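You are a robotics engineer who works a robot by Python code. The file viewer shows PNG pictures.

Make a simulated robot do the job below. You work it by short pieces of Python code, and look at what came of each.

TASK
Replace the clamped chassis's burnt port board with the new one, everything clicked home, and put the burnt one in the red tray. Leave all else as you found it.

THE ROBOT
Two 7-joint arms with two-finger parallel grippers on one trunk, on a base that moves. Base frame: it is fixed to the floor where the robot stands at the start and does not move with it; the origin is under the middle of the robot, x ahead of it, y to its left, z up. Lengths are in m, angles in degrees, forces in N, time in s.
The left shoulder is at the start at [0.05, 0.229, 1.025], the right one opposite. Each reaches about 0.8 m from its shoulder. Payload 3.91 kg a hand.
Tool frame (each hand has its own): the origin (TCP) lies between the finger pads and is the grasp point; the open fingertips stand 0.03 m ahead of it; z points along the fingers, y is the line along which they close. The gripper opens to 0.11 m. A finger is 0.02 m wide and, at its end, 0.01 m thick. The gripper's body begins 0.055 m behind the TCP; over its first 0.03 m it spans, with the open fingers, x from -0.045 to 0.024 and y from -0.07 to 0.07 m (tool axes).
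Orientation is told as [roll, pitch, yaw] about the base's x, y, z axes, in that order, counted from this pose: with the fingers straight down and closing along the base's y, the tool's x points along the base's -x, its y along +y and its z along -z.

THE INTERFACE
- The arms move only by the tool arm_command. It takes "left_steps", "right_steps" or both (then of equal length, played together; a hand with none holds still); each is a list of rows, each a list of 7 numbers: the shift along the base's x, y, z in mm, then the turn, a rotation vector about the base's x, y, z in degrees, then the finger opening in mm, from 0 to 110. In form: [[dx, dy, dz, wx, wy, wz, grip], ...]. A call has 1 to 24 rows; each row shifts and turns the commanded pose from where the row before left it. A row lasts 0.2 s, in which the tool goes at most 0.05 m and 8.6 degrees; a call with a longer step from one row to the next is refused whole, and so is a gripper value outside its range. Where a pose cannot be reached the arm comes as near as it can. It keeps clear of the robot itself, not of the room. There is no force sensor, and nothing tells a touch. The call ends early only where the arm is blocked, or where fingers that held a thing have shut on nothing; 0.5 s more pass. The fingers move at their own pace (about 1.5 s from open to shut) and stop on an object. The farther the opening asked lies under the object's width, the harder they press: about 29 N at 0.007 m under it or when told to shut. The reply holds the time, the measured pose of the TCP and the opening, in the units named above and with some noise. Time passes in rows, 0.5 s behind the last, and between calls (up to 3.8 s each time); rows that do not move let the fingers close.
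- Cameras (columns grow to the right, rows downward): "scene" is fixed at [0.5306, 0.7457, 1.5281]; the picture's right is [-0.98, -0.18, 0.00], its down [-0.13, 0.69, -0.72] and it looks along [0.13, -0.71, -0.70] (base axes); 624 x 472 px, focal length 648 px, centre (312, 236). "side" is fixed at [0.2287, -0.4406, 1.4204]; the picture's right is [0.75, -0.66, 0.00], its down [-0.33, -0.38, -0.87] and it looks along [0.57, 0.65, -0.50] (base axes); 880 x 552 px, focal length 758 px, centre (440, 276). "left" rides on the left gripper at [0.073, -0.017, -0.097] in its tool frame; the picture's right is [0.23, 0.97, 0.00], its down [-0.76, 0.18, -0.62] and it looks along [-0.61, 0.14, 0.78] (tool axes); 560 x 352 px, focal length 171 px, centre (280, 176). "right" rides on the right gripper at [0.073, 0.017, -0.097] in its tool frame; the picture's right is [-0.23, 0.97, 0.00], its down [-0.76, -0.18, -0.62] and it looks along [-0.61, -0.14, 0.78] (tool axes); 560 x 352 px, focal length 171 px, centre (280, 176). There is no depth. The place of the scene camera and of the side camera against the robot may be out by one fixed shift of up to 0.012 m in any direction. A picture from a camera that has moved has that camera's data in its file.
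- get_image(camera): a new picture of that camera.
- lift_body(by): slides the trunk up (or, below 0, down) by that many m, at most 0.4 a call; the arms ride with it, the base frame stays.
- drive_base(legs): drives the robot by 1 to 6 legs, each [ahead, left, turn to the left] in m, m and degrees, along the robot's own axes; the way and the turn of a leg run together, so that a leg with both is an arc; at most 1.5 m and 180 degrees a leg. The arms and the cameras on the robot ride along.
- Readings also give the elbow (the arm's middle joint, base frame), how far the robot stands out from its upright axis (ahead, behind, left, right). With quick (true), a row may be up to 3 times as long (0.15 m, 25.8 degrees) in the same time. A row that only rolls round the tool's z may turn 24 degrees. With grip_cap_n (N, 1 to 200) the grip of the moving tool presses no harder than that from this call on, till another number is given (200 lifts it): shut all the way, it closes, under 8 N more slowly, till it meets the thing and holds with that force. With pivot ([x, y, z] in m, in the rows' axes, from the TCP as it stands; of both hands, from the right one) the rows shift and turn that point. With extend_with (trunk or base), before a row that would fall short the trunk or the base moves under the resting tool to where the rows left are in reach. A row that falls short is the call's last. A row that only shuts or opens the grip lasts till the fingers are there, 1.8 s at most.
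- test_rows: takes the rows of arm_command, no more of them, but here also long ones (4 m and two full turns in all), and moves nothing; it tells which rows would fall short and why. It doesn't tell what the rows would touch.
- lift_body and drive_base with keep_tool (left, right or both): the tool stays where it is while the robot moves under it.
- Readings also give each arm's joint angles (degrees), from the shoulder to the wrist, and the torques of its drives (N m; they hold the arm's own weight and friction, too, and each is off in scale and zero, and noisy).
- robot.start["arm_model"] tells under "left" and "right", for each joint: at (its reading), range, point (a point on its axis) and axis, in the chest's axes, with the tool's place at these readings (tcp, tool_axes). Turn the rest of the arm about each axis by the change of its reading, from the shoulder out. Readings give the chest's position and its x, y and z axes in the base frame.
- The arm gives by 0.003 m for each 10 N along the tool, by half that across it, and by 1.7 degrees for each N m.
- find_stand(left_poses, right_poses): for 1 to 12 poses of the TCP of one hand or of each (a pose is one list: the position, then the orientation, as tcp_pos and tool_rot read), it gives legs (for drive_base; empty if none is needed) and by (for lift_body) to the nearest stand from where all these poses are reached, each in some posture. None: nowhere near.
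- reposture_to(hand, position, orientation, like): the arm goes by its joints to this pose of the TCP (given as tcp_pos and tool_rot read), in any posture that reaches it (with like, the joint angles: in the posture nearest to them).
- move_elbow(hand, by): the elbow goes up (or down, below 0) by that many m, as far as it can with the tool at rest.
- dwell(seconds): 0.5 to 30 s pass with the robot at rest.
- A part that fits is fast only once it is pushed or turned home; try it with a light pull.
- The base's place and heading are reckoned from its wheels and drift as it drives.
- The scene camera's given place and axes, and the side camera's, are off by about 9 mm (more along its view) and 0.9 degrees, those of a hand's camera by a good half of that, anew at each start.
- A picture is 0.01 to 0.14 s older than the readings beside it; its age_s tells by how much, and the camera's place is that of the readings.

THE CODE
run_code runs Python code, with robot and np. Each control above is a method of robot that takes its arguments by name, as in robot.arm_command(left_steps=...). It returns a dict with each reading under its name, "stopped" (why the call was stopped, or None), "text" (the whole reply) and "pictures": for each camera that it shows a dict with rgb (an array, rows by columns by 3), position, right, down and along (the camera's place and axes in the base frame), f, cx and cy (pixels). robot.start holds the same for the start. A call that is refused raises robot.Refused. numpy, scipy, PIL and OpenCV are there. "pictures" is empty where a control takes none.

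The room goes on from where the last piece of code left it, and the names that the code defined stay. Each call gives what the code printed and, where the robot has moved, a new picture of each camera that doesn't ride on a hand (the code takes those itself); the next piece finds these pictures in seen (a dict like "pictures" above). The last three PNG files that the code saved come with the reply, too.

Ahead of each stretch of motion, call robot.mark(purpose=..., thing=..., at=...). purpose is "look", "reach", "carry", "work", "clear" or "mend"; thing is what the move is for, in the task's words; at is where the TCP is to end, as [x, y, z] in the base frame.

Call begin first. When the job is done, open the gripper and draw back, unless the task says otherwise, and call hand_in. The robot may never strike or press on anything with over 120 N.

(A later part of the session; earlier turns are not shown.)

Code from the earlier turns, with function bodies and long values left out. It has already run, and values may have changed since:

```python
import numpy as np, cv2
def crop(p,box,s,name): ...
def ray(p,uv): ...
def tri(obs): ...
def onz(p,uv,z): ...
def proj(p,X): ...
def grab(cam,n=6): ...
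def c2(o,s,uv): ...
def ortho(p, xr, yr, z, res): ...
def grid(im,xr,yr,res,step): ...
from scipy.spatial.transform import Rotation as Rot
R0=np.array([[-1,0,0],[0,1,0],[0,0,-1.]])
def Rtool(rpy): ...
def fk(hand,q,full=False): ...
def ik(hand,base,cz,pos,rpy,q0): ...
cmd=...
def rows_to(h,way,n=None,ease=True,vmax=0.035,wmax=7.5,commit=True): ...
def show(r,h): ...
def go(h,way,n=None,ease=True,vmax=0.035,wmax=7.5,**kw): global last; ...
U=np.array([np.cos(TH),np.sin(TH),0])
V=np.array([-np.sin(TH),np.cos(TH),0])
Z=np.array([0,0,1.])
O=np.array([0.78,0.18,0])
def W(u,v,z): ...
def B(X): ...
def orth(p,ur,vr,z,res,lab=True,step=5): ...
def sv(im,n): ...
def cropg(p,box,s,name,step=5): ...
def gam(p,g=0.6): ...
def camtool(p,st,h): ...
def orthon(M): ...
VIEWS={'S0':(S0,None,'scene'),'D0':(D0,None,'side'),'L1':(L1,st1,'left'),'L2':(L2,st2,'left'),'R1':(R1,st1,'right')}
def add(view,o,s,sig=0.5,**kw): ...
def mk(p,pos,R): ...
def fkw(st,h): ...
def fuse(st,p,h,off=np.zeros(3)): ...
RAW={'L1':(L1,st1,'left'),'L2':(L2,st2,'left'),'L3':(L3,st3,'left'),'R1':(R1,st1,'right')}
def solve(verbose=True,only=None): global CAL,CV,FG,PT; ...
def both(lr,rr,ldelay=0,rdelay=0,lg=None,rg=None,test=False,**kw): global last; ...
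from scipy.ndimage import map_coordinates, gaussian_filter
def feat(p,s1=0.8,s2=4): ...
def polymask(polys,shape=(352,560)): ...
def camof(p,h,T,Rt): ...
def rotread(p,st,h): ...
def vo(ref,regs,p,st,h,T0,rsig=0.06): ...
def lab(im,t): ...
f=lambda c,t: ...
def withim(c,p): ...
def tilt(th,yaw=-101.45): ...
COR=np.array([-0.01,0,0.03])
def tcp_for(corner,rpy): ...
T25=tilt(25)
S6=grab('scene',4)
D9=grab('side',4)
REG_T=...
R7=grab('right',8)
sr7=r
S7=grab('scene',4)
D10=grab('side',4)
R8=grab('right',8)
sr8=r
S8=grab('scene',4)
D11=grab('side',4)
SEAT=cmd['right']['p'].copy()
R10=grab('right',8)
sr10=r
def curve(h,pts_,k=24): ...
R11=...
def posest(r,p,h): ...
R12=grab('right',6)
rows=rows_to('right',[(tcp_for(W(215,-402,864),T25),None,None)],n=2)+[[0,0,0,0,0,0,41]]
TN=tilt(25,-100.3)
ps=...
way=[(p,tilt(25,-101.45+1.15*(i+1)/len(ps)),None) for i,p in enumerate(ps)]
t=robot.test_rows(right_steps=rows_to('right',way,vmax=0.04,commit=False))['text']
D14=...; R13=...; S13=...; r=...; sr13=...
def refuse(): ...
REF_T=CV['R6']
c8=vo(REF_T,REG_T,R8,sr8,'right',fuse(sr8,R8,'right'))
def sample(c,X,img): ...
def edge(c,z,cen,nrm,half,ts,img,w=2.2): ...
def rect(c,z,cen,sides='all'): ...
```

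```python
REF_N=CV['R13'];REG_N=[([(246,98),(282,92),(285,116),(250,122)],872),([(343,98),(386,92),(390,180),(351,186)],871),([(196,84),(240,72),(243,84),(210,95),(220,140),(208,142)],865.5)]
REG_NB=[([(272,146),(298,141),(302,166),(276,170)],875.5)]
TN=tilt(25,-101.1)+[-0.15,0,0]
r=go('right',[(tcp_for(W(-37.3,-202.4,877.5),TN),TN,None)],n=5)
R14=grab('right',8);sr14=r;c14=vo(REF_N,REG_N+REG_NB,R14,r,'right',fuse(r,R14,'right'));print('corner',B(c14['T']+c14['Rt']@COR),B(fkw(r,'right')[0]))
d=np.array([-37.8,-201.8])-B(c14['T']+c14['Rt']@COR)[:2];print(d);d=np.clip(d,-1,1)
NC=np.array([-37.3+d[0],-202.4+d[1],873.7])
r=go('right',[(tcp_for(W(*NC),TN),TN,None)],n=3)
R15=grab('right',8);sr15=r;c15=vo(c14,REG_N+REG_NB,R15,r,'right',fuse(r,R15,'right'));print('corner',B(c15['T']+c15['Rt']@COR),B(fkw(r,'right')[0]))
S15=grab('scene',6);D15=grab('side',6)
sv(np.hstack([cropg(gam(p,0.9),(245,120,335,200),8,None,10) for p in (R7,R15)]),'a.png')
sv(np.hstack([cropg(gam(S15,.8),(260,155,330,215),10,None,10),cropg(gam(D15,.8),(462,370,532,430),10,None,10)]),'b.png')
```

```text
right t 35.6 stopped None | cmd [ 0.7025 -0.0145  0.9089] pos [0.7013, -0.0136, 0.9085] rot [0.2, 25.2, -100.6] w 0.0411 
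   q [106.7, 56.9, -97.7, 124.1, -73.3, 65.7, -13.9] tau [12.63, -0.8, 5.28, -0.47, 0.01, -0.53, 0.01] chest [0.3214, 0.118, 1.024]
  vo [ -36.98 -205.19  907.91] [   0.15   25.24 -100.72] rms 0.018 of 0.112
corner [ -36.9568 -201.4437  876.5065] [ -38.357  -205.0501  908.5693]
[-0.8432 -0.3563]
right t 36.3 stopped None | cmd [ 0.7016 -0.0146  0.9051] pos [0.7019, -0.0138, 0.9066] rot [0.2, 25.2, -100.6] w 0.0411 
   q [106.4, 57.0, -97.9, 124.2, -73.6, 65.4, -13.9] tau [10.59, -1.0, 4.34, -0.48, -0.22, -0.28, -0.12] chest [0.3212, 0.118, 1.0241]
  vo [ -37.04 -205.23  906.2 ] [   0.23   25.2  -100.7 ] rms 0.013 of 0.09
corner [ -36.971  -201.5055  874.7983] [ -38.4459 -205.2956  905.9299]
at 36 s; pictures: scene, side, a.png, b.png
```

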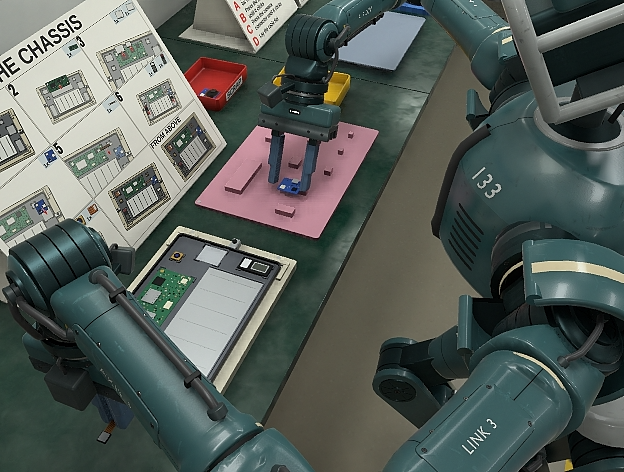

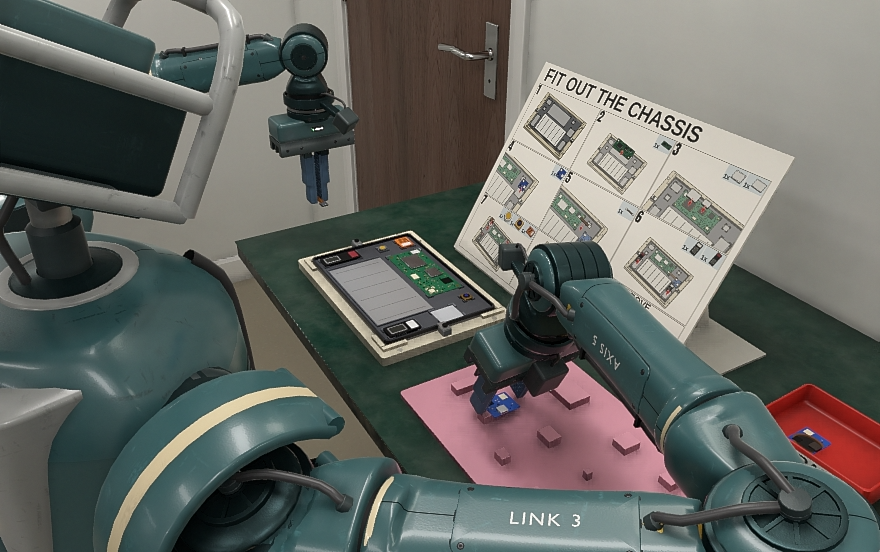

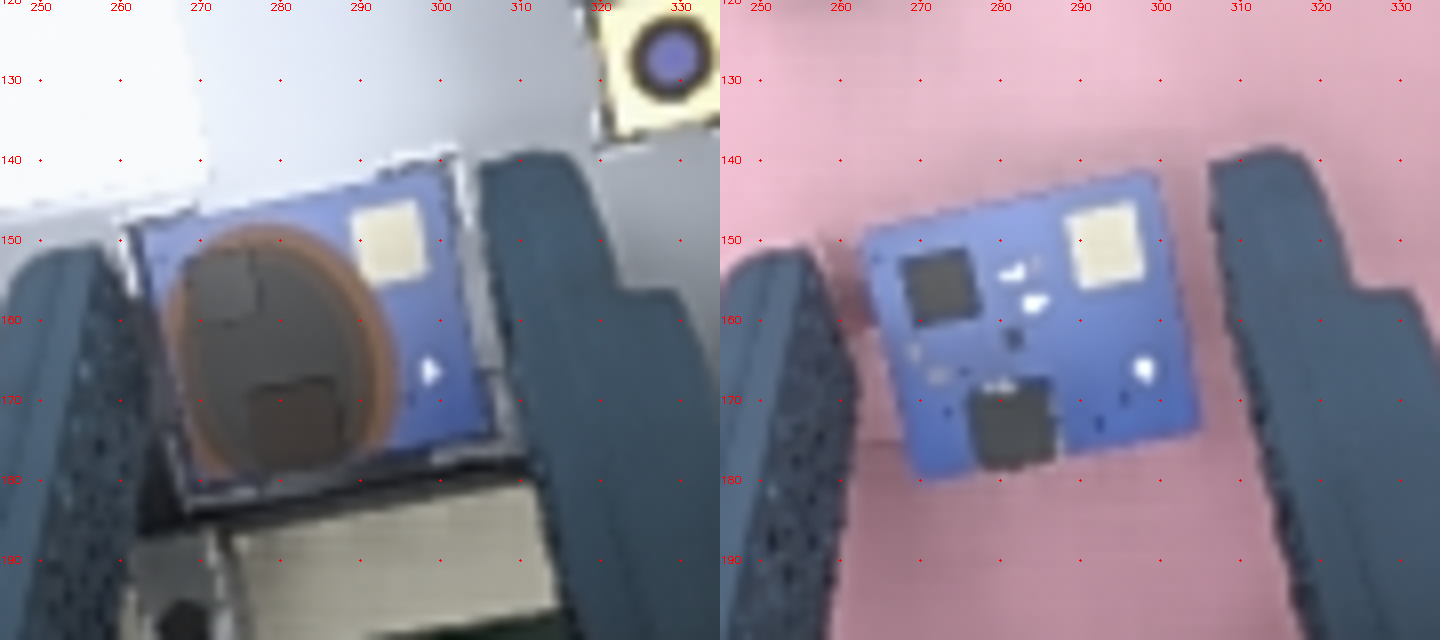

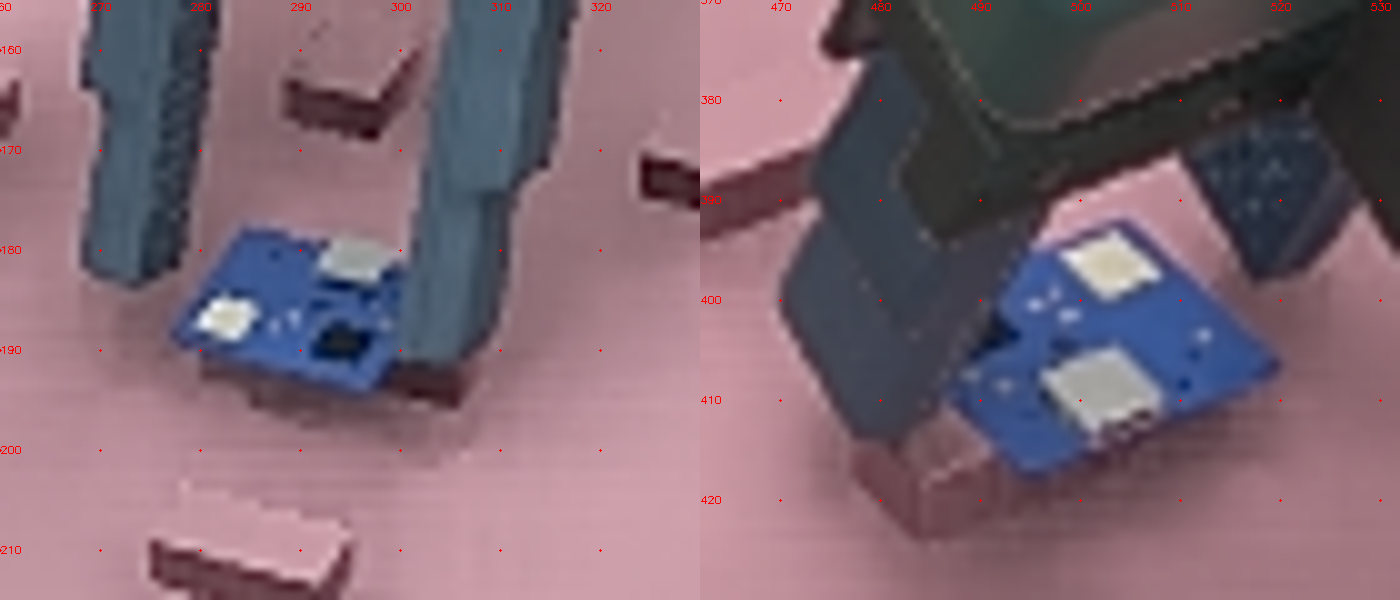

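```python
def centroid(c,X0,rad,chan=0,dark=False):
    uv=proj(c,X0);im=np.asarray(c['rgb']).astype(float)[...,chan]
    b=B(X0);o=orth(c,(b[0]-rad,b[0]+rad),(b[1]-rad,b[1]+rad),b[2],0.05,lab=False)[...,chan]
    if dark:o=-o
    n=o.shape[0];core=o[n//2-n//8:n//2+n//8,n//2-n//8:n//2+n//8].mean();bg=np.median(np.r_[o[0],o[-1],o[:,0],o[:,-1]])
    m=(o>(core+bg)/2).astype(np.uint8);k,labs=cv2.connectedComponents(m);yy,xx=np.nonzero(labs==labs[n//2,n//2])
    X=W(b[0]+rad-(yy.mean()+.5)*.05,b[1]+rad-(xx.mean()+.5)*.05,b[2]);return proj(c,X),B(X)
def fingdz(c,hand,w,img,xs):
    out=[]
    for x in xs:
        Pt=hand['T']+hand['Rt']@np.array([x,w/2+0.00086,0.0299]);dz=np.arange(-4,4,0.05)
        f=sample(c,Pt+np.outer(dz/1000,Z),img);a,b=f[:15].mean(),f[-15:].mean();out.append(-4+0.05*np.sum((f-b)/(a-b)))
    return np.round(np.median(out),2),np.round(np.std(out),2)
c7=vo(REF_T,REG_T,R7,sr7,'right',fuse(sr7,R7,'right'))
for nm,hc,Dp,Sp,w,X0 in[('burnt R6',REF_T,D9,S6,.0386,PT['bsock']),('burnt R7',c7,D10,S7,.0386,PT['bsock']),('new R13',REF_N,D14,S13,.0411,PT['nconn']),('new R15',c15,D15,S15,.0411,PT['nconn'])]:
    uh,bh=centroid(hc,X0,6);cz=B(hc['T']+hc['Rt']@COR)[2];print(nm,'corner',cz.round(2))
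    for cn,c in(('side',withim(CV['D0'],Dp)),('scene',withim(CV['S0'],Sp))):
        uf,bf=centroid(c,X0,6.5);X,e=tri([(hc,uh),(c,uf)]);im=np.asarray(c['rgb'])
        fz=fingdz(c,hc,w,im[...,2]-im[...,0],np.linspace(-.006,.006,13))
        print('   ',cn,B(X).round(2),fz,'rel',(B(X)[2]-cz-fz[0]).round(2))
for nm,c,z,off in[('R7',c7,877,(0,0)),('R8',c8,877,(0,0)),('R11',withim(c8,R11),877,(0,0)),('R6',REF_T,877,(0,0)),('R13',REF_N,875.3,(-40.5,-179.8)),('R14',c14,875.3,(-40.5,-179.8)),('R15',c15,875.3,(-40.5,-179.8))]:
    a=centroid(c,W(12.54+off[0],-10.9+off[1],z),6)[1];w_=centroid(c,W(14.4+off[0],-25.6+off[1],z),2.5)[1];d1=centroid(c,W(-12.7+off[0],-7.9+off[1],z),1.6,2,True)[1];d2=centroid(c,W(11.7+off[0],-28.7+off[1],z),1.6,2,True)[1]
    print(nm,np.round([np.linalg.norm(a-d1),np.linalg.norm(w_-d1),np.linalg.norm(d2-d1),np.linalg.norm(a-d2)],2))
```

```text
vo [  3.   -25.37 907.07] [   0.04   24.98 -101.6 ] rms 0.027 of 0.187
burnt R6 corner 880.94
    side [ 12.58 -10.93 877.23] (np.float64(-0.01), np.float64(0.14)) rel -3.7
    scene [ 12.62 -10.88 877.05] (np.float64(-0.37), np.float64(0.11)) rel -3.52
burnt R7 corner 875.65
    side [ 12.55 -10.91 877.23] (np.float64(-0.22), np.float64(74.08)) rel 1.8
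    scene [ 12.6  -10.88 877.07] (np.float64(-0.18), np.float64(1.17)) rel 1.6
new R13 corner 899.16
    side [ -27.9  -190.74  875.69] (np.float64(0.15), np.float64(0.11)) rel -23.62
    scene [ -27.9  -190.74  875.28] (np.float64(-0.37), np.float64(0.16)) rel -23.52
new R15 corner 874.8
    side [ -27.98 -190.82  875.82] (np.float64(0.2), np.float64(0.39)) rel 0.82
    scene [ -27.92 -190.85  875.21] (np.float64(-0.31), np.float64(0.04)) rel 0.73
R7 [26.11 33.02 31.92 17.65]
R8 [25.28 32.47 31.38 17.51]
R11 [26.14 32.91 31.77 17.45]
R6 [25.35 32.51 31.58 17.63]
R13 [25.5  32.57 31.57 17.29]
R14 [26.11 33.14 32.47 17.29]
R15 [26.29 33.06 32.54 17.3 ]
at 36 s; pictures: none, as the robot has not moved
```

```python
rows=rows_to('right',[(cmd['right']['p']+Z*0.0015,None,None)],n=2)+[[0,0,0,0,0,0,26]];cmd['right']['g']=26
r=robot.arm_command(right_steps=rows,grip_cap_n=25);show(r,'right');last=r
R16=grab('right',8);sr16=r;c16=vo(c14,REG_N,R16,r,'right',fuse(r,R16,'right'));print('corner',B(c16['T']+c16['Rt']@COR),B(fkw(r,'right')[0]))
S16=grab('scene',6);D16=grab('side',6)
sv(np.hstack([cropg(gam(p,0.9),(245,120,335,200),8,None,10) for p in (R11,R16)]),'a.png')
sv(np.hstack([cropg(gam(S16,.8),(260,155,330,215),10,None,10),cropg(gam(D16,.8),(462,370,532,430),10,None,10)]),'b.png')
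```

```text
right t 37.4 stopped None | cmd [ 0.7016 -0.0146  0.9066] pos [0.7018, -0.0137, 0.906] rot [-0.1, 25.1, -100.8] w 0.0328 
   q [108.3, 57.0, -99.7, 124.2, -72.6, 64.7, -14.2] tau [12.28, -1.87, 5.57, -0.86, 0.21, -0.37, -0.1] chest [0.3212, 0.1174, 1.0236]
  vo [ -38.   -205.5   906.32] [  -0.08   25.16 -100.88] rms 0.011 of 0.087
corner [ -38.0781 -201.8015  874.9098] [ -38.8343 -205.9088  907.864 ]
at 37 s; pictures: scene, side, a.png, b.png
```

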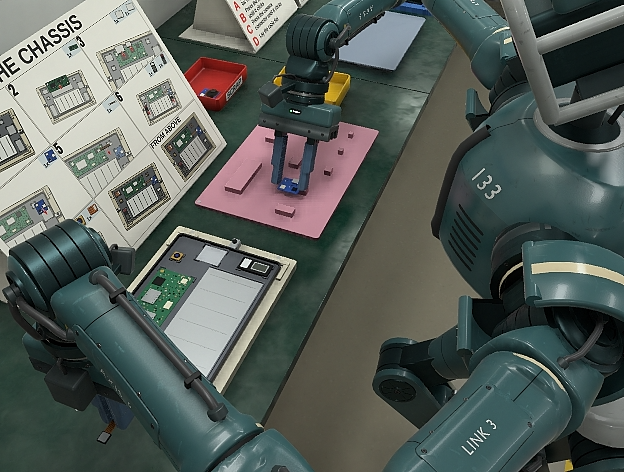

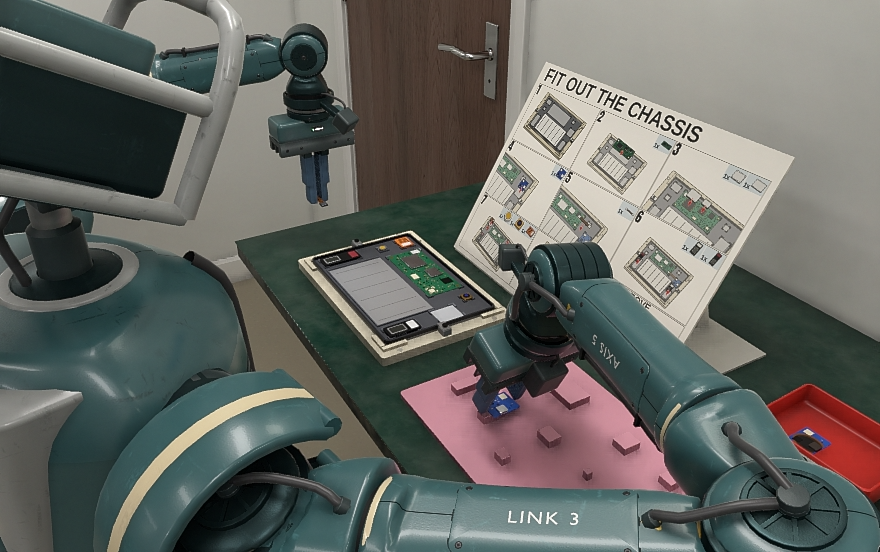

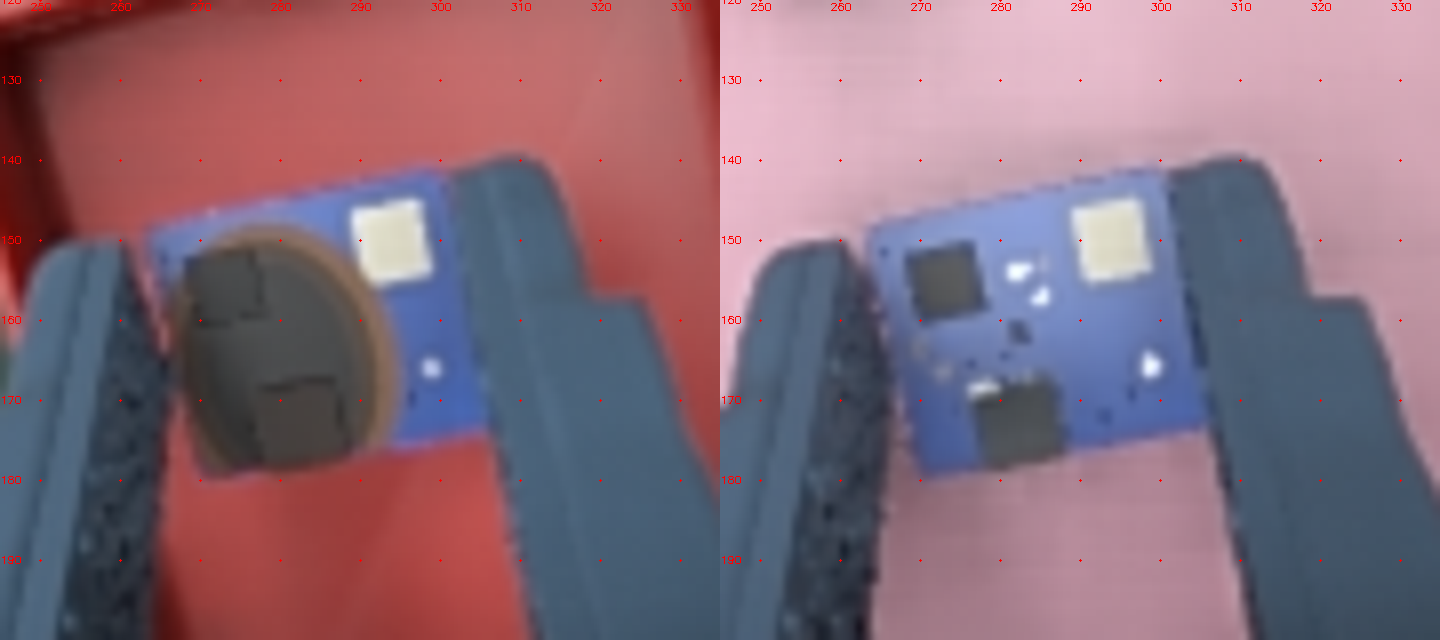

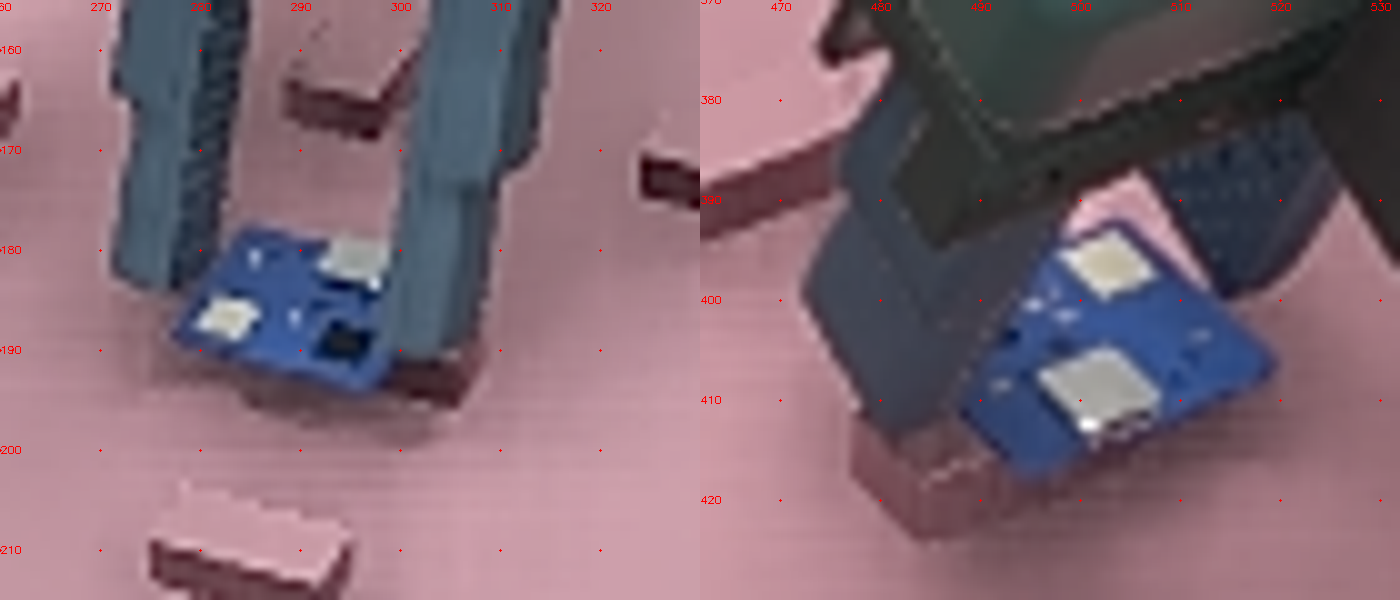

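```python
robot.mark(purpose='carry',thing='new port board to its seat in the chassis',at=list(map(float,SEAT+Z*0.001)))
r=go('right',[(cmd['right']['p']+Z*0.012,None,None)],n=3)
R17=grab('right',6)
a=centroid(withim(c16,R16),PT['nconn'],6)[1];b=centroid(withim(c16,R17),PT['nconn'],6)[1];print(a,b)
if r['right_gripper_width']>0.031 and np.linalg.norm(a-b)<0.6:
    ps=curve('right',[tcp_for(W(*c),T25) for c in[(-34,-185,903),(-18,-115,910),(-1,-45,903),(2.2,-23.1,888)]])
    way=[(p,TN+(T25-TN)*(i+1)/len(ps),None) for i,p in enumerate(ps)]
    r=go('right',way,vmax=0.03)
    R18=grab('right',8);sr18=r;c18=vo(REF_T,REG_T,R18,r,'right',fuse(r,R18,'right'));print('corner',B(c18['T']+c18['Rt']@COR),B(fkw(r,'right')[0]))
    S18=grab('scene',6);D18=grab('side',6)
    sv(np.hstack([cropg(gam(p,0.9),(245,120,335,200),8,None,10) for p in (R10,R18)]),'a.png')
    sv(np.hstack([cropg(gam(S18,.7),(175,220,245,285),10,None,10),cropg(gam(D18,.7),(410,275,480,340),10,None,10)]),'b.png')
```

```text
right t 38.3 stopped None | cmd [ 0.7016 -0.0146  0.9186] pos [0.7013, -0.0132, 0.9179] rot [-0.2, 25.1, -100.8] w 0.0328 
   q [109.2, 56.8, -98.5, 123.6, -70.9, 66.2, -14.2] tau [13.57, -1.87, 5.53, -1.06, 0.18, -0.38, -0.04] chest [0.3212, 0.1174, 1.0237]
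[ -28.4299 -190.6294  875.5497] [ -28.4276 -190.623   875.5497]
right t 40.7 stopped None | cmd [0.7768 0.1534 0.9194] pos [0.7751, 0.1541, 0.9188] rot [-0.2, 25.0, -101.3] w 0.0328 
   q [105.5, 21.6, -97.3, 96.3, -73.2, 62.0, -6.0] tau [18.28, 0.73, 5.96, -0.67, 0.0, -0.52, 0.01] chest [0.3204, 0.1175, 1.0252]
  vo [  1.66 -26.37 919.43] [  -0.14   25.27 -101.39] rms 0.029 of 0.187
corner [  1.5814 -22.6037 888.0283] [  0.3037 -26.0776 918.7776]
at 41 s; pictures: scene, side, a.png, b.png
```

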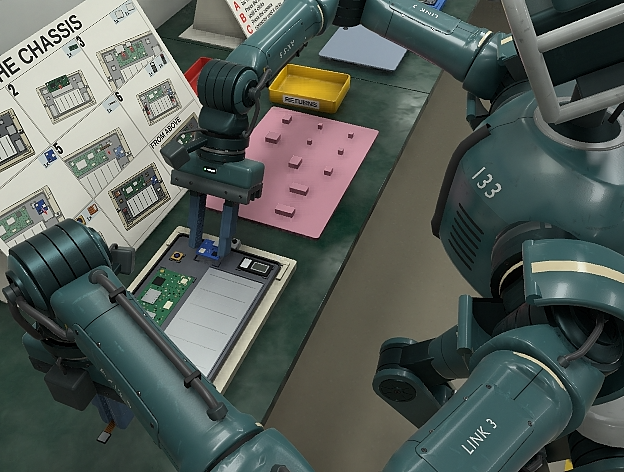

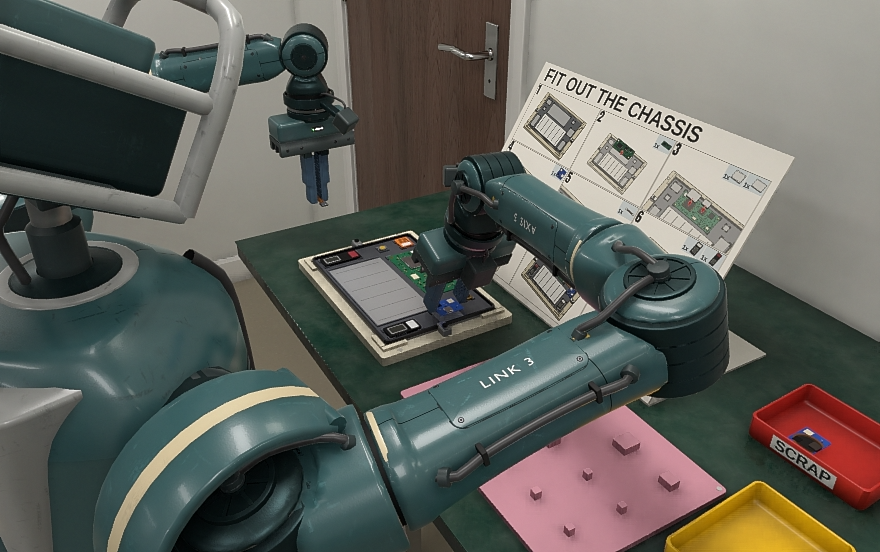

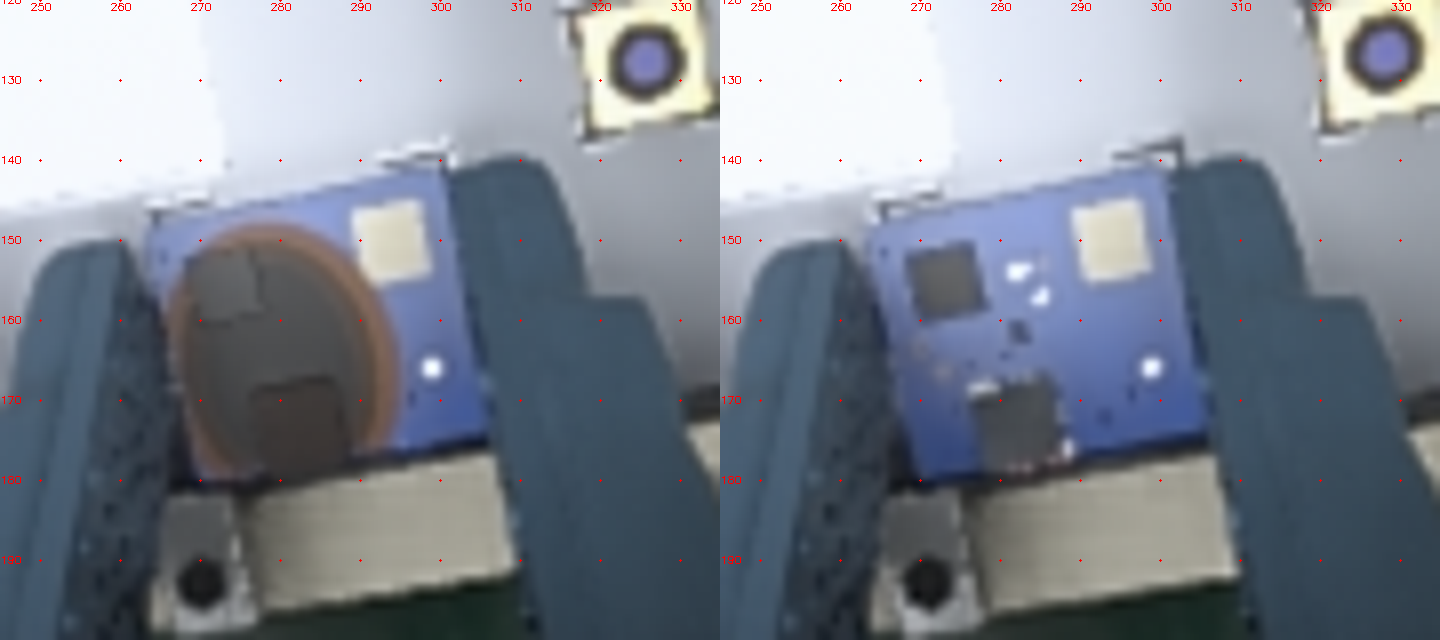

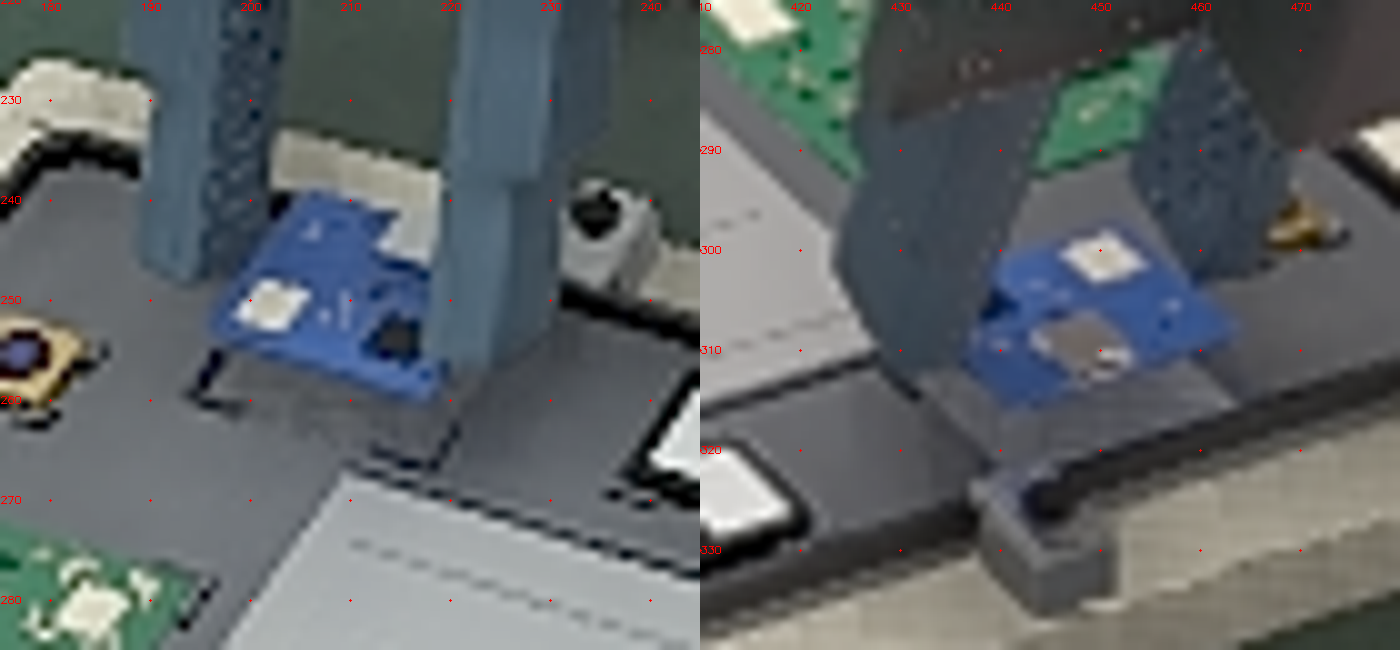

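```python
print('burnt',rect(withim(c8,R11),876.8,(2.7,-19),['+v']),centroid(withim(c8,R10),W(12.54,-10.9,877.25),6)[1])
print('new',rect(withim(c8,R17),875.8,(2.7,-19),['+v','-v']),centroid(withim(c8,R18),W(12.54,-10.9,876.25),6)[1])
im=np.asarray(R11['rgb']);print(edge(withim(c8,R11),876.8,(2.7,-19),(0,-1),15,np.arange(8,15,.5),im[...,2]-im[...,0],1.7))
im=np.asarray(R17['rgb']);print(edge(withim(c8,R17),875.8,(2.7,-19),(0,-1),15,np.arange(8,15,.5),im[...,2]-im[...,0],1.7))
```

```text
burnt {'+v': array([15.11, -0.1 ,  0.11])} [ 12.4811 -10.9056 877.25  ]
new {'+v': array([15.09,  0.27,  0.04]), '-v': array([14.95, -0.  ,  0.02])} [ 12.5281 -10.8031 876.25  ]
(np.float64(15.346337591758454), np.float64(1.3971480169555082), np.float64(0.013608634263825279))
(np.float64(14.958525768732496), np.float64(0.107390207893301), np.float64(0.0030561427186433622))
at 41 s; pictures: none, as the robot has not moved
```

```python
def cornr(c): return B(c['T']+c['Rt']@COR)
TS=tilt(25,-101.95);GOAL=np.array([2.70,-21.96])
CC=np.array([2.2+1.0,-23.1+0.45,881.0])
r=go('right',[(tcp_for(W(*CC),TS),TS,None)],n=4)
R19=grab('right',8);sr19=r;c19=vo(REF_T,REG_T,R19,r,'right',fuse(r,R19,'right'));print('corner',cornr(c19),B(fkw(r,'right')[0]))
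c19b=vo(c8,REG_T,R19,r,'right',fuse(r,R19,'right'));print(cornr(c19b))
```

```text
right t 41.8 stopped None | cmd [0.7779 0.1536 0.9124] pos [0.7784, 0.1547, 0.9123] rot [0.0, 25.1, -101.7] w 0.0328 
   q [105.0, 21.5, -97.9, 96.2, -74.0, 61.3, -5.5] tau [17.87, 0.78, 6.02, -0.78, 0.03, -0.45, -0.02] chest [0.3204, 0.1175, 1.0252]
  vo [  3.25 -25.62 912.66] [  -0.12   25.18 -101.86] rms 0.025 of 0.187
corner [  3.2082 -21.9111 881.2527] [  2.6912 -25.8391 912.0919]
  vo [  3.24 -25.59 912.69] [  -0.1    25.14 -101.86] rms 0.028 of 0.183
[  3.2097 -21.901  881.2835]
at 42 s; pictures: scene, side
```

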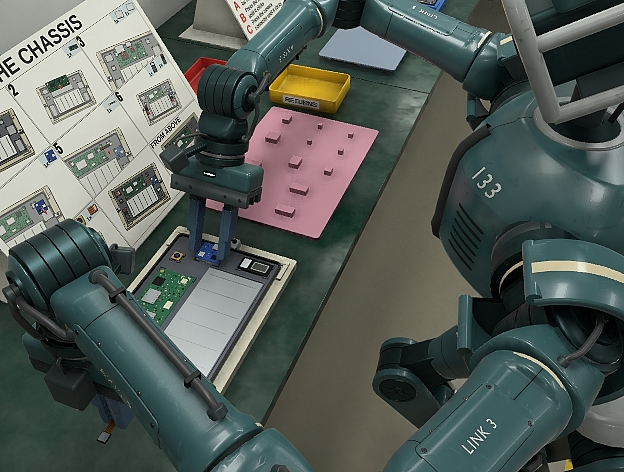

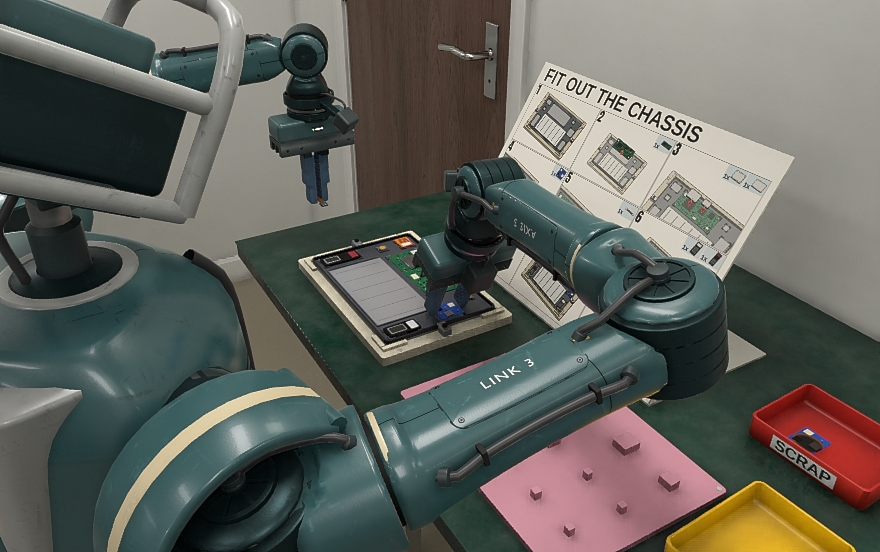

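```python
def step_r(CC,n=2,tag=''):
    r=go('right',[(tcp_for(W(*CC),TS),TS,None)],n=n,ease=False)
    p=grab('right',8);c=vo(REF_T,REG_T,p,r,'right',fuse(r,p,'right'));c['st']=r
    print('  corner',cornr(c).round(2),'cmd',np.round(CC,2),'socket in hand',centroid(withim(c8,p),W(12.54,-10.9,876.25),6)[1].round(2));return c
CC=CC+[-0.45,-0.05,-1.6];c20=step_r(CC)
d=np.clip(GOAL-cornr(c20)[:2],-.5,.5)
if np.abs(d).max()<0.5:
    CC=np.array([CC[0]+0.7*d[0],CC[1]+0.7*d[1],875.9]);c21=step_r(CC,3)
    S21=grab('scene',6);D21=grab('side',6)
    sv(np.hstack([cropg(gam(p,0.9),(245,120,335,200),8,None,10) for p in (R8,c21)]),'a.png')
    sv(np.hstack([cropg(gam(S21,.7),(175,220,245,285),10,None,10),cropg(gam(D21,.7),(410,275,480,340),10,None,10)]),'b.png')
```

```text
right t 42.4 stopped None | cmd [0.7774 0.1537 0.9108] pos [0.7785, 0.155, 0.9094] rot [-0.1, 25.0, -102.0] w 0.0328 
   q [104.8, 21.5, -98.0, 96.3, -74.2, 61.1, -5.5] tau [17.87, 0.47, 6.27, -0.75, -0.13, -0.57, -0.02] chest [0.3204, 0.1175, 1.0252]
  vo [  3.24 -25.67 910.45] [  -0.15   25.16 -101.89] rms 0.025 of 0.187
  corner [  3.19 -21.97 879.05] cmd [  2.75 -22.7  879.4 ] socket in hand [ 12.52 -10.81 876.25]
right t 43.3 stopped None | cmd [0.7771 0.1537 0.9073] pos [0.7776, 0.154, 0.9073] rot [0.1, 25.2, -101.8] w 0.0328 
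   q [104.5, 21.6, -98.2, 96.6, -74.6, 60.7, -5.3] tau [17.47, -0.05, 5.18, -0.42, -0.13, -0.38, 0.07] chest [0.3202, 0.1174, 1.0252]
  vo [  2.53 -25.75 907.99] [  -0.08   25.22 -101.86] rms 0.026 of 0.187
  corner [  2.51 -22.01 876.58] cmd [  2.41 -22.7  875.9 ] socket in hand [ 12.5  -10.82 876.25]
at 43 s; pictures: scene, side, a.png, b.png
```

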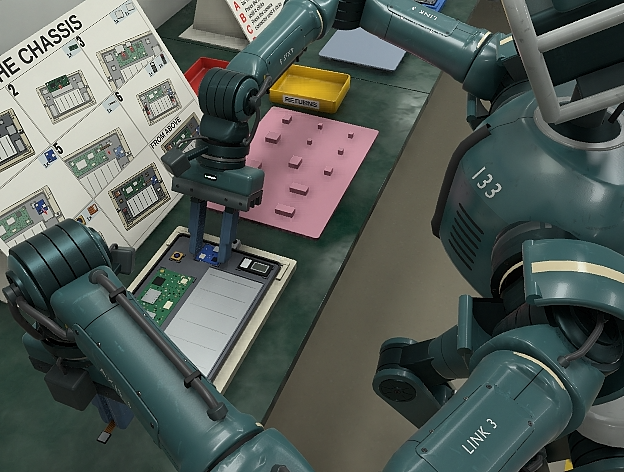

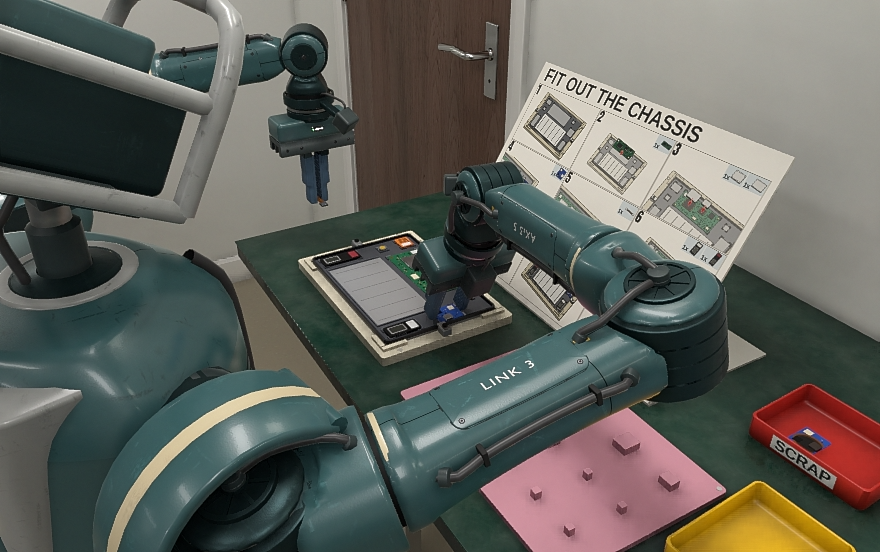

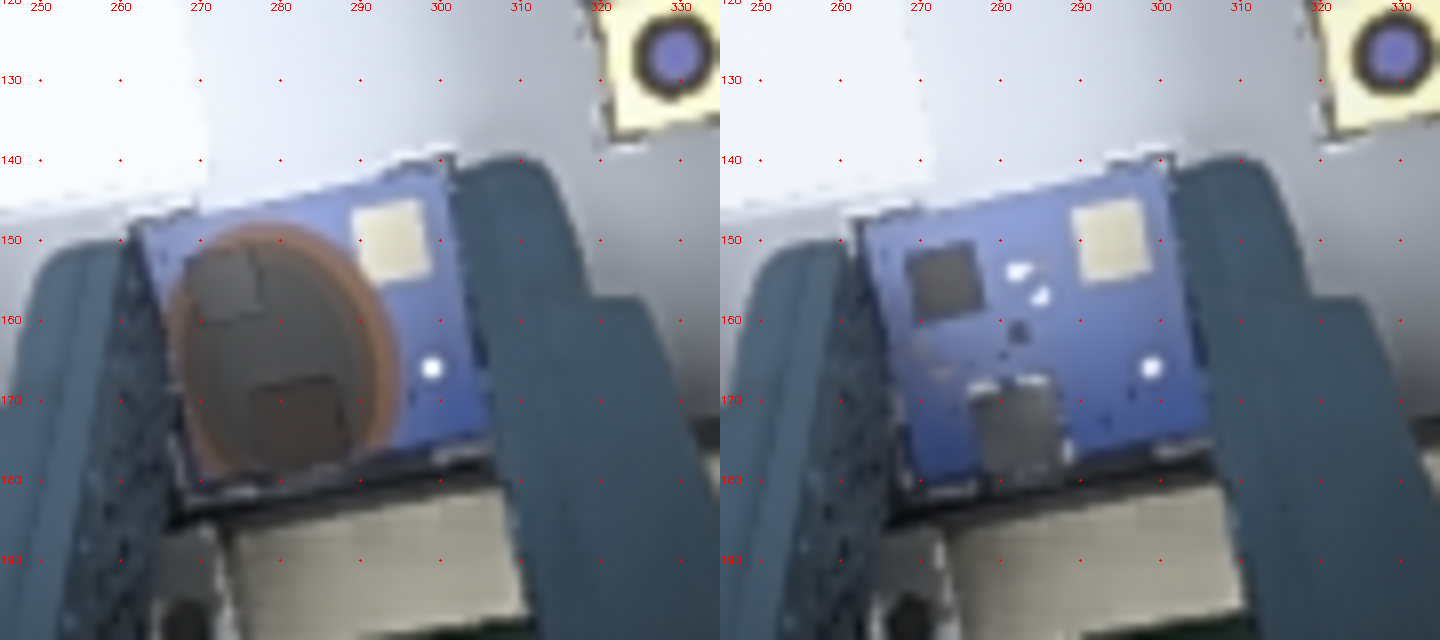

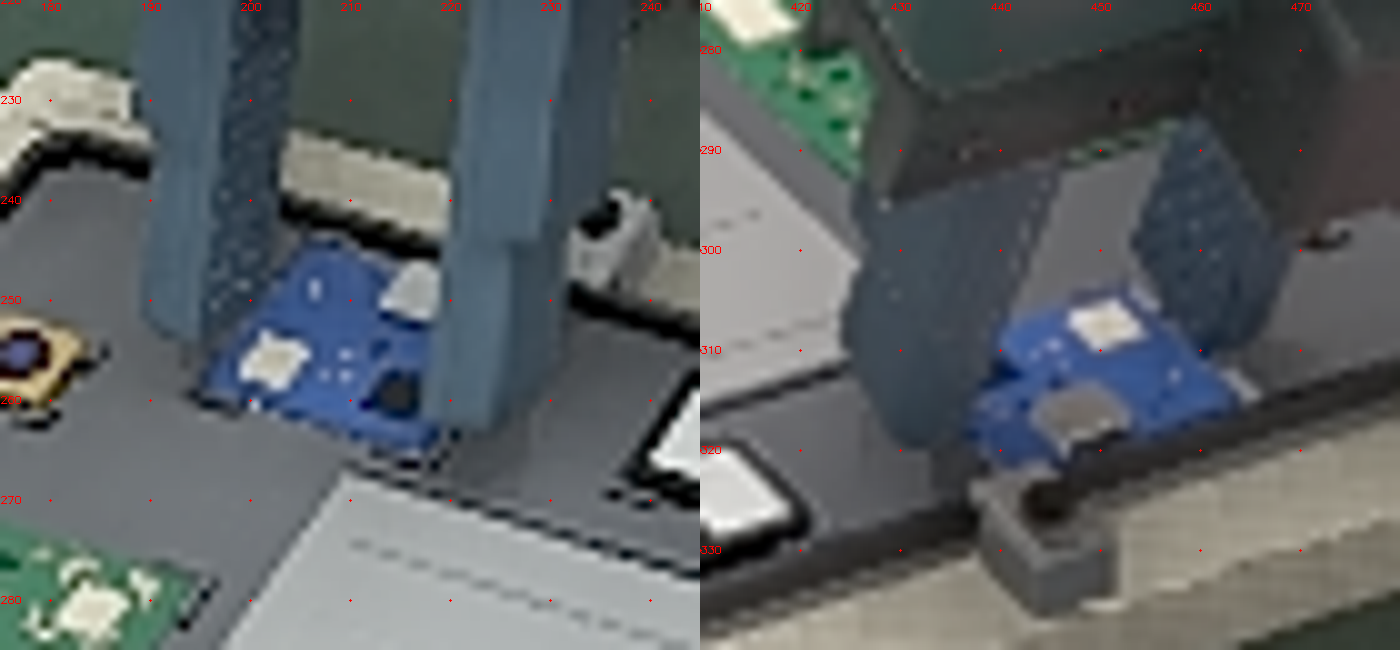

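```python
def sockpos(Sp,Dp,X0=None):
    X0=PT['bsock'] if X0 is None else X0
    a=withim(CV['S0'],Sp);b=withim(CV['D0'],Dp)
    ua,ba=centroid(a,X0,6.5);ub,bb=centroid(b,X0,6.5);return B(tri([(a,ua),(b,ub)])[0]).round(2),ba.round(2),bb.round(2)
print('burnt',sockpos(S8,D11));print('new',sockpos(S21,D21))
robot.mark(purpose='work',thing='new port board: press it home',at=list(map(float,tcp_for(W(2.7,-22,876.3),TS))))
CC=np.array([2.5,-22.7,872.0]);c22=step_r(CC,4)
S22=grab('scene',6);D22=grab('side',6);print('new',sockpos(S22,D22))
sv(np.vstack([np.hstack([cropg(gam(a,.7),(175,230,245,280),10,None,10),cropg(gam(b,.7),(410,285,480,335),10,None,10)]) for a,b in((S8,D11),(S22,D22))]),'b.png')
```

```text
burnt (array([ 12.62, -10.76, 877.12]), array([ 12.56, -10.71, 877.25]), array([ 12.44, -10.94, 877.25]))
new (array([ 12.39, -10.73, 877.88]), array([ 12.78, -11.3 , 877.25]), array([ 12.78,  -9.93, 877.25]))
right t 44.3 stopped None | cmd [0.7772 0.1537 0.9034] pos [0.7778, 0.1541, 0.9056] rot [0.1, 25.3, -101.8] w 0.0328 
   q [104.4, 21.6, -98.2, 96.7, -74.8, 60.5, -5.3] tau [13.1, 0.16, 3.23, -0.26, -0.18, -0.06, -0.06] chest [0.32, 0.1174, 1.0252]
  vo [  2.69 -26.01 907.04] [   0.02   25.32 -101.83] rms 0.026 of 0.187
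  corner [  2.72 -22.21 875.65] cmd [  2.5 -22.7 872. ] socket in hand [ 12.46 -10.69 876.25]
new (array([ 12.64, -10.8 , 877.18]), array([ 12.59, -10.8 , 877.25]), array([ 12.51, -10.91, 877.25]))
at 44 s; pictures: scene, side, b.png
```

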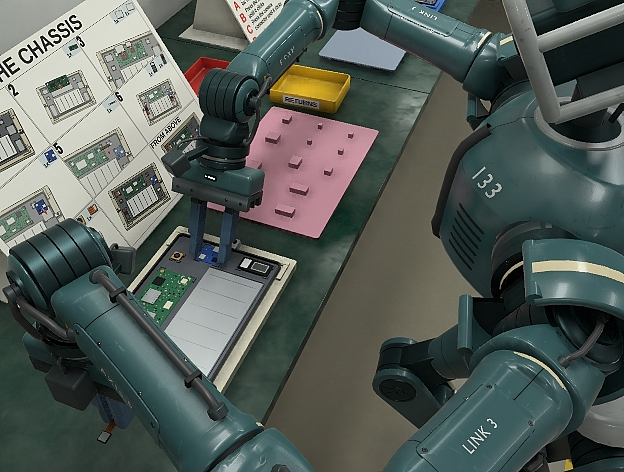

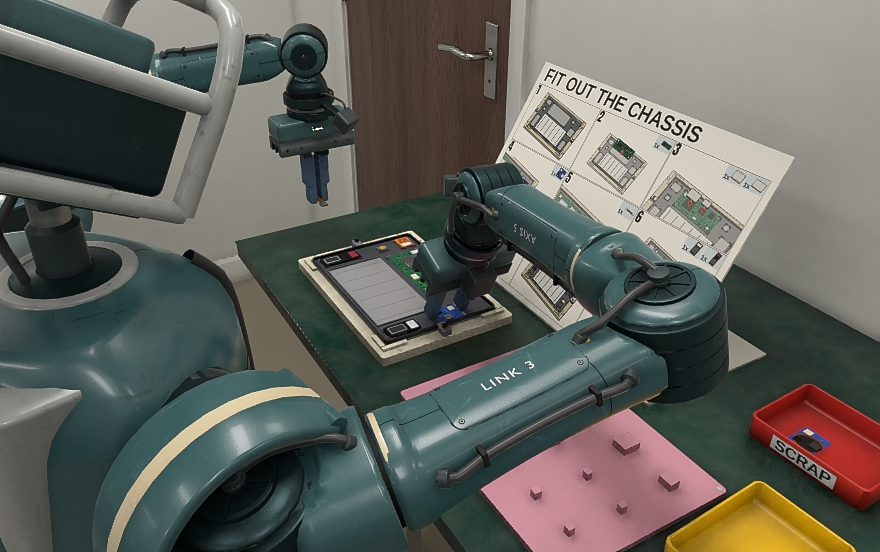

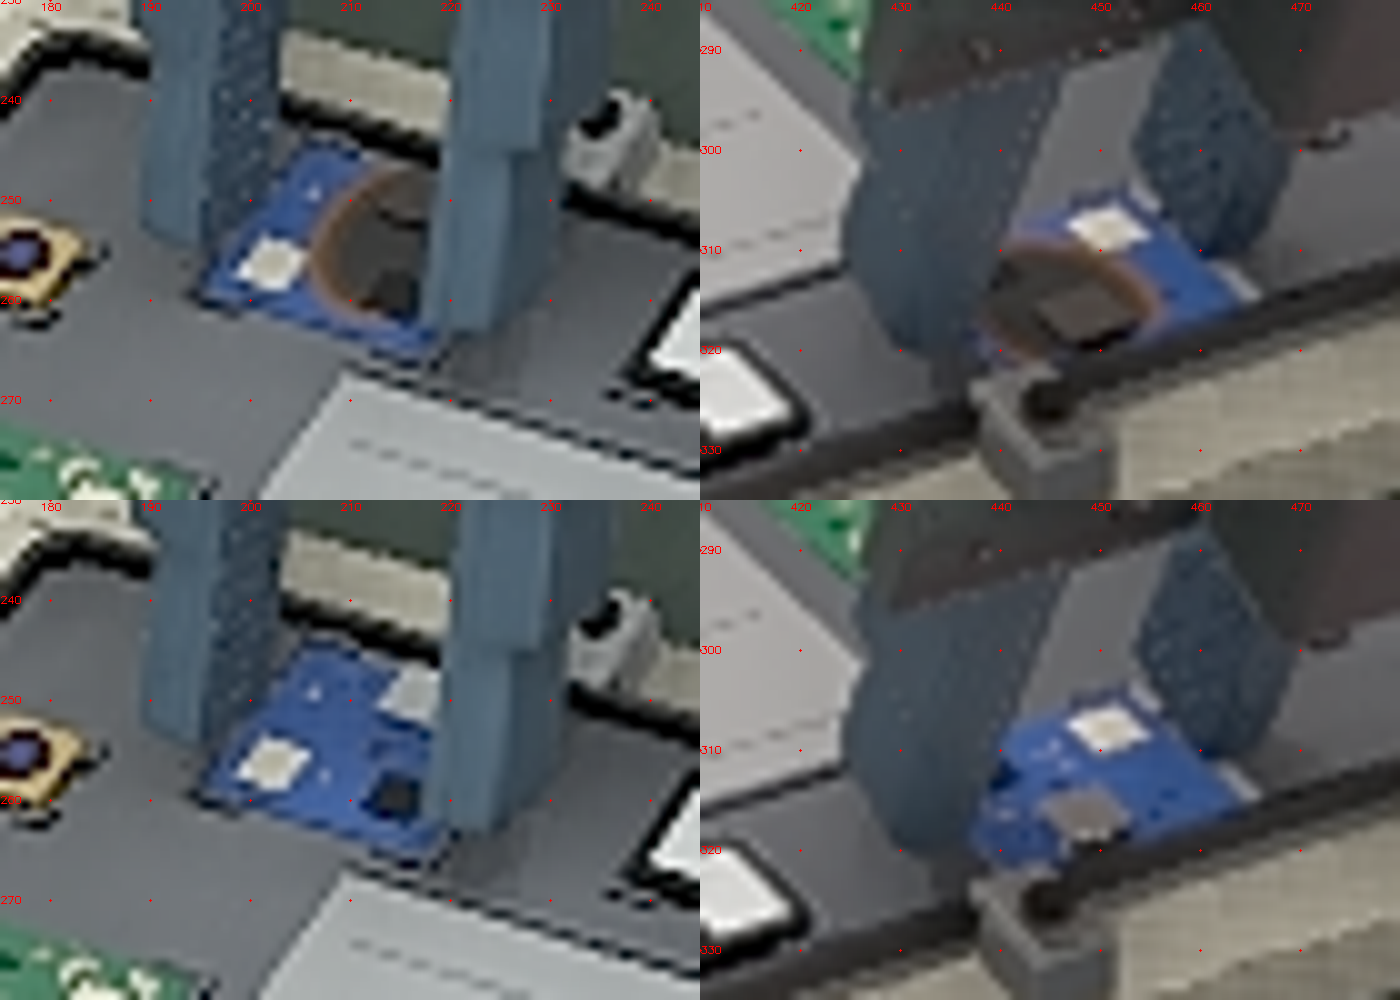

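```python
robot.mark(purpose='work',thing='new port board: light pull to check it holds',at=list(map(float,tcp_for(W(2.7,-22,875.7),TS))))
CC=np.array([2.5,-22.7,876.8]);c23=step_r(CC,4)
S23=grab('scene',6);D23=grab('side',6);print('new',sockpos(S23,D23))
```

```text
right t 45.4 stopped None | cmd [0.7772 0.1537 0.9082] pos [0.7778, 0.1542, 0.9056] rot [0.0, 25.0, -101.9] w 0.0328 
   q [104.5, 21.4, -98.2, 96.5, -74.7, 60.9, -5.2] tau [19.26, -0.71, 7.0, -0.87, 0.54, -0.76, -0.01] chest [0.3204, 0.1173, 1.0251]
  vo [  2.72 -25.85 907.08] [  -0.04   25.03 -101.85] rms 0.026 of 0.187
  corner [  2.73 -22.21 875.67] cmd [  2.5 -22.7 876.8] socket in hand [ 12.46 -10.69 876.25]
new (array([ 12.64, -10.76, 877.16]), array([ 12.6 , -10.75, 877.25]), array([ 12.49, -10.89, 877.25]))
at 45 s; pictures: scene, side
```

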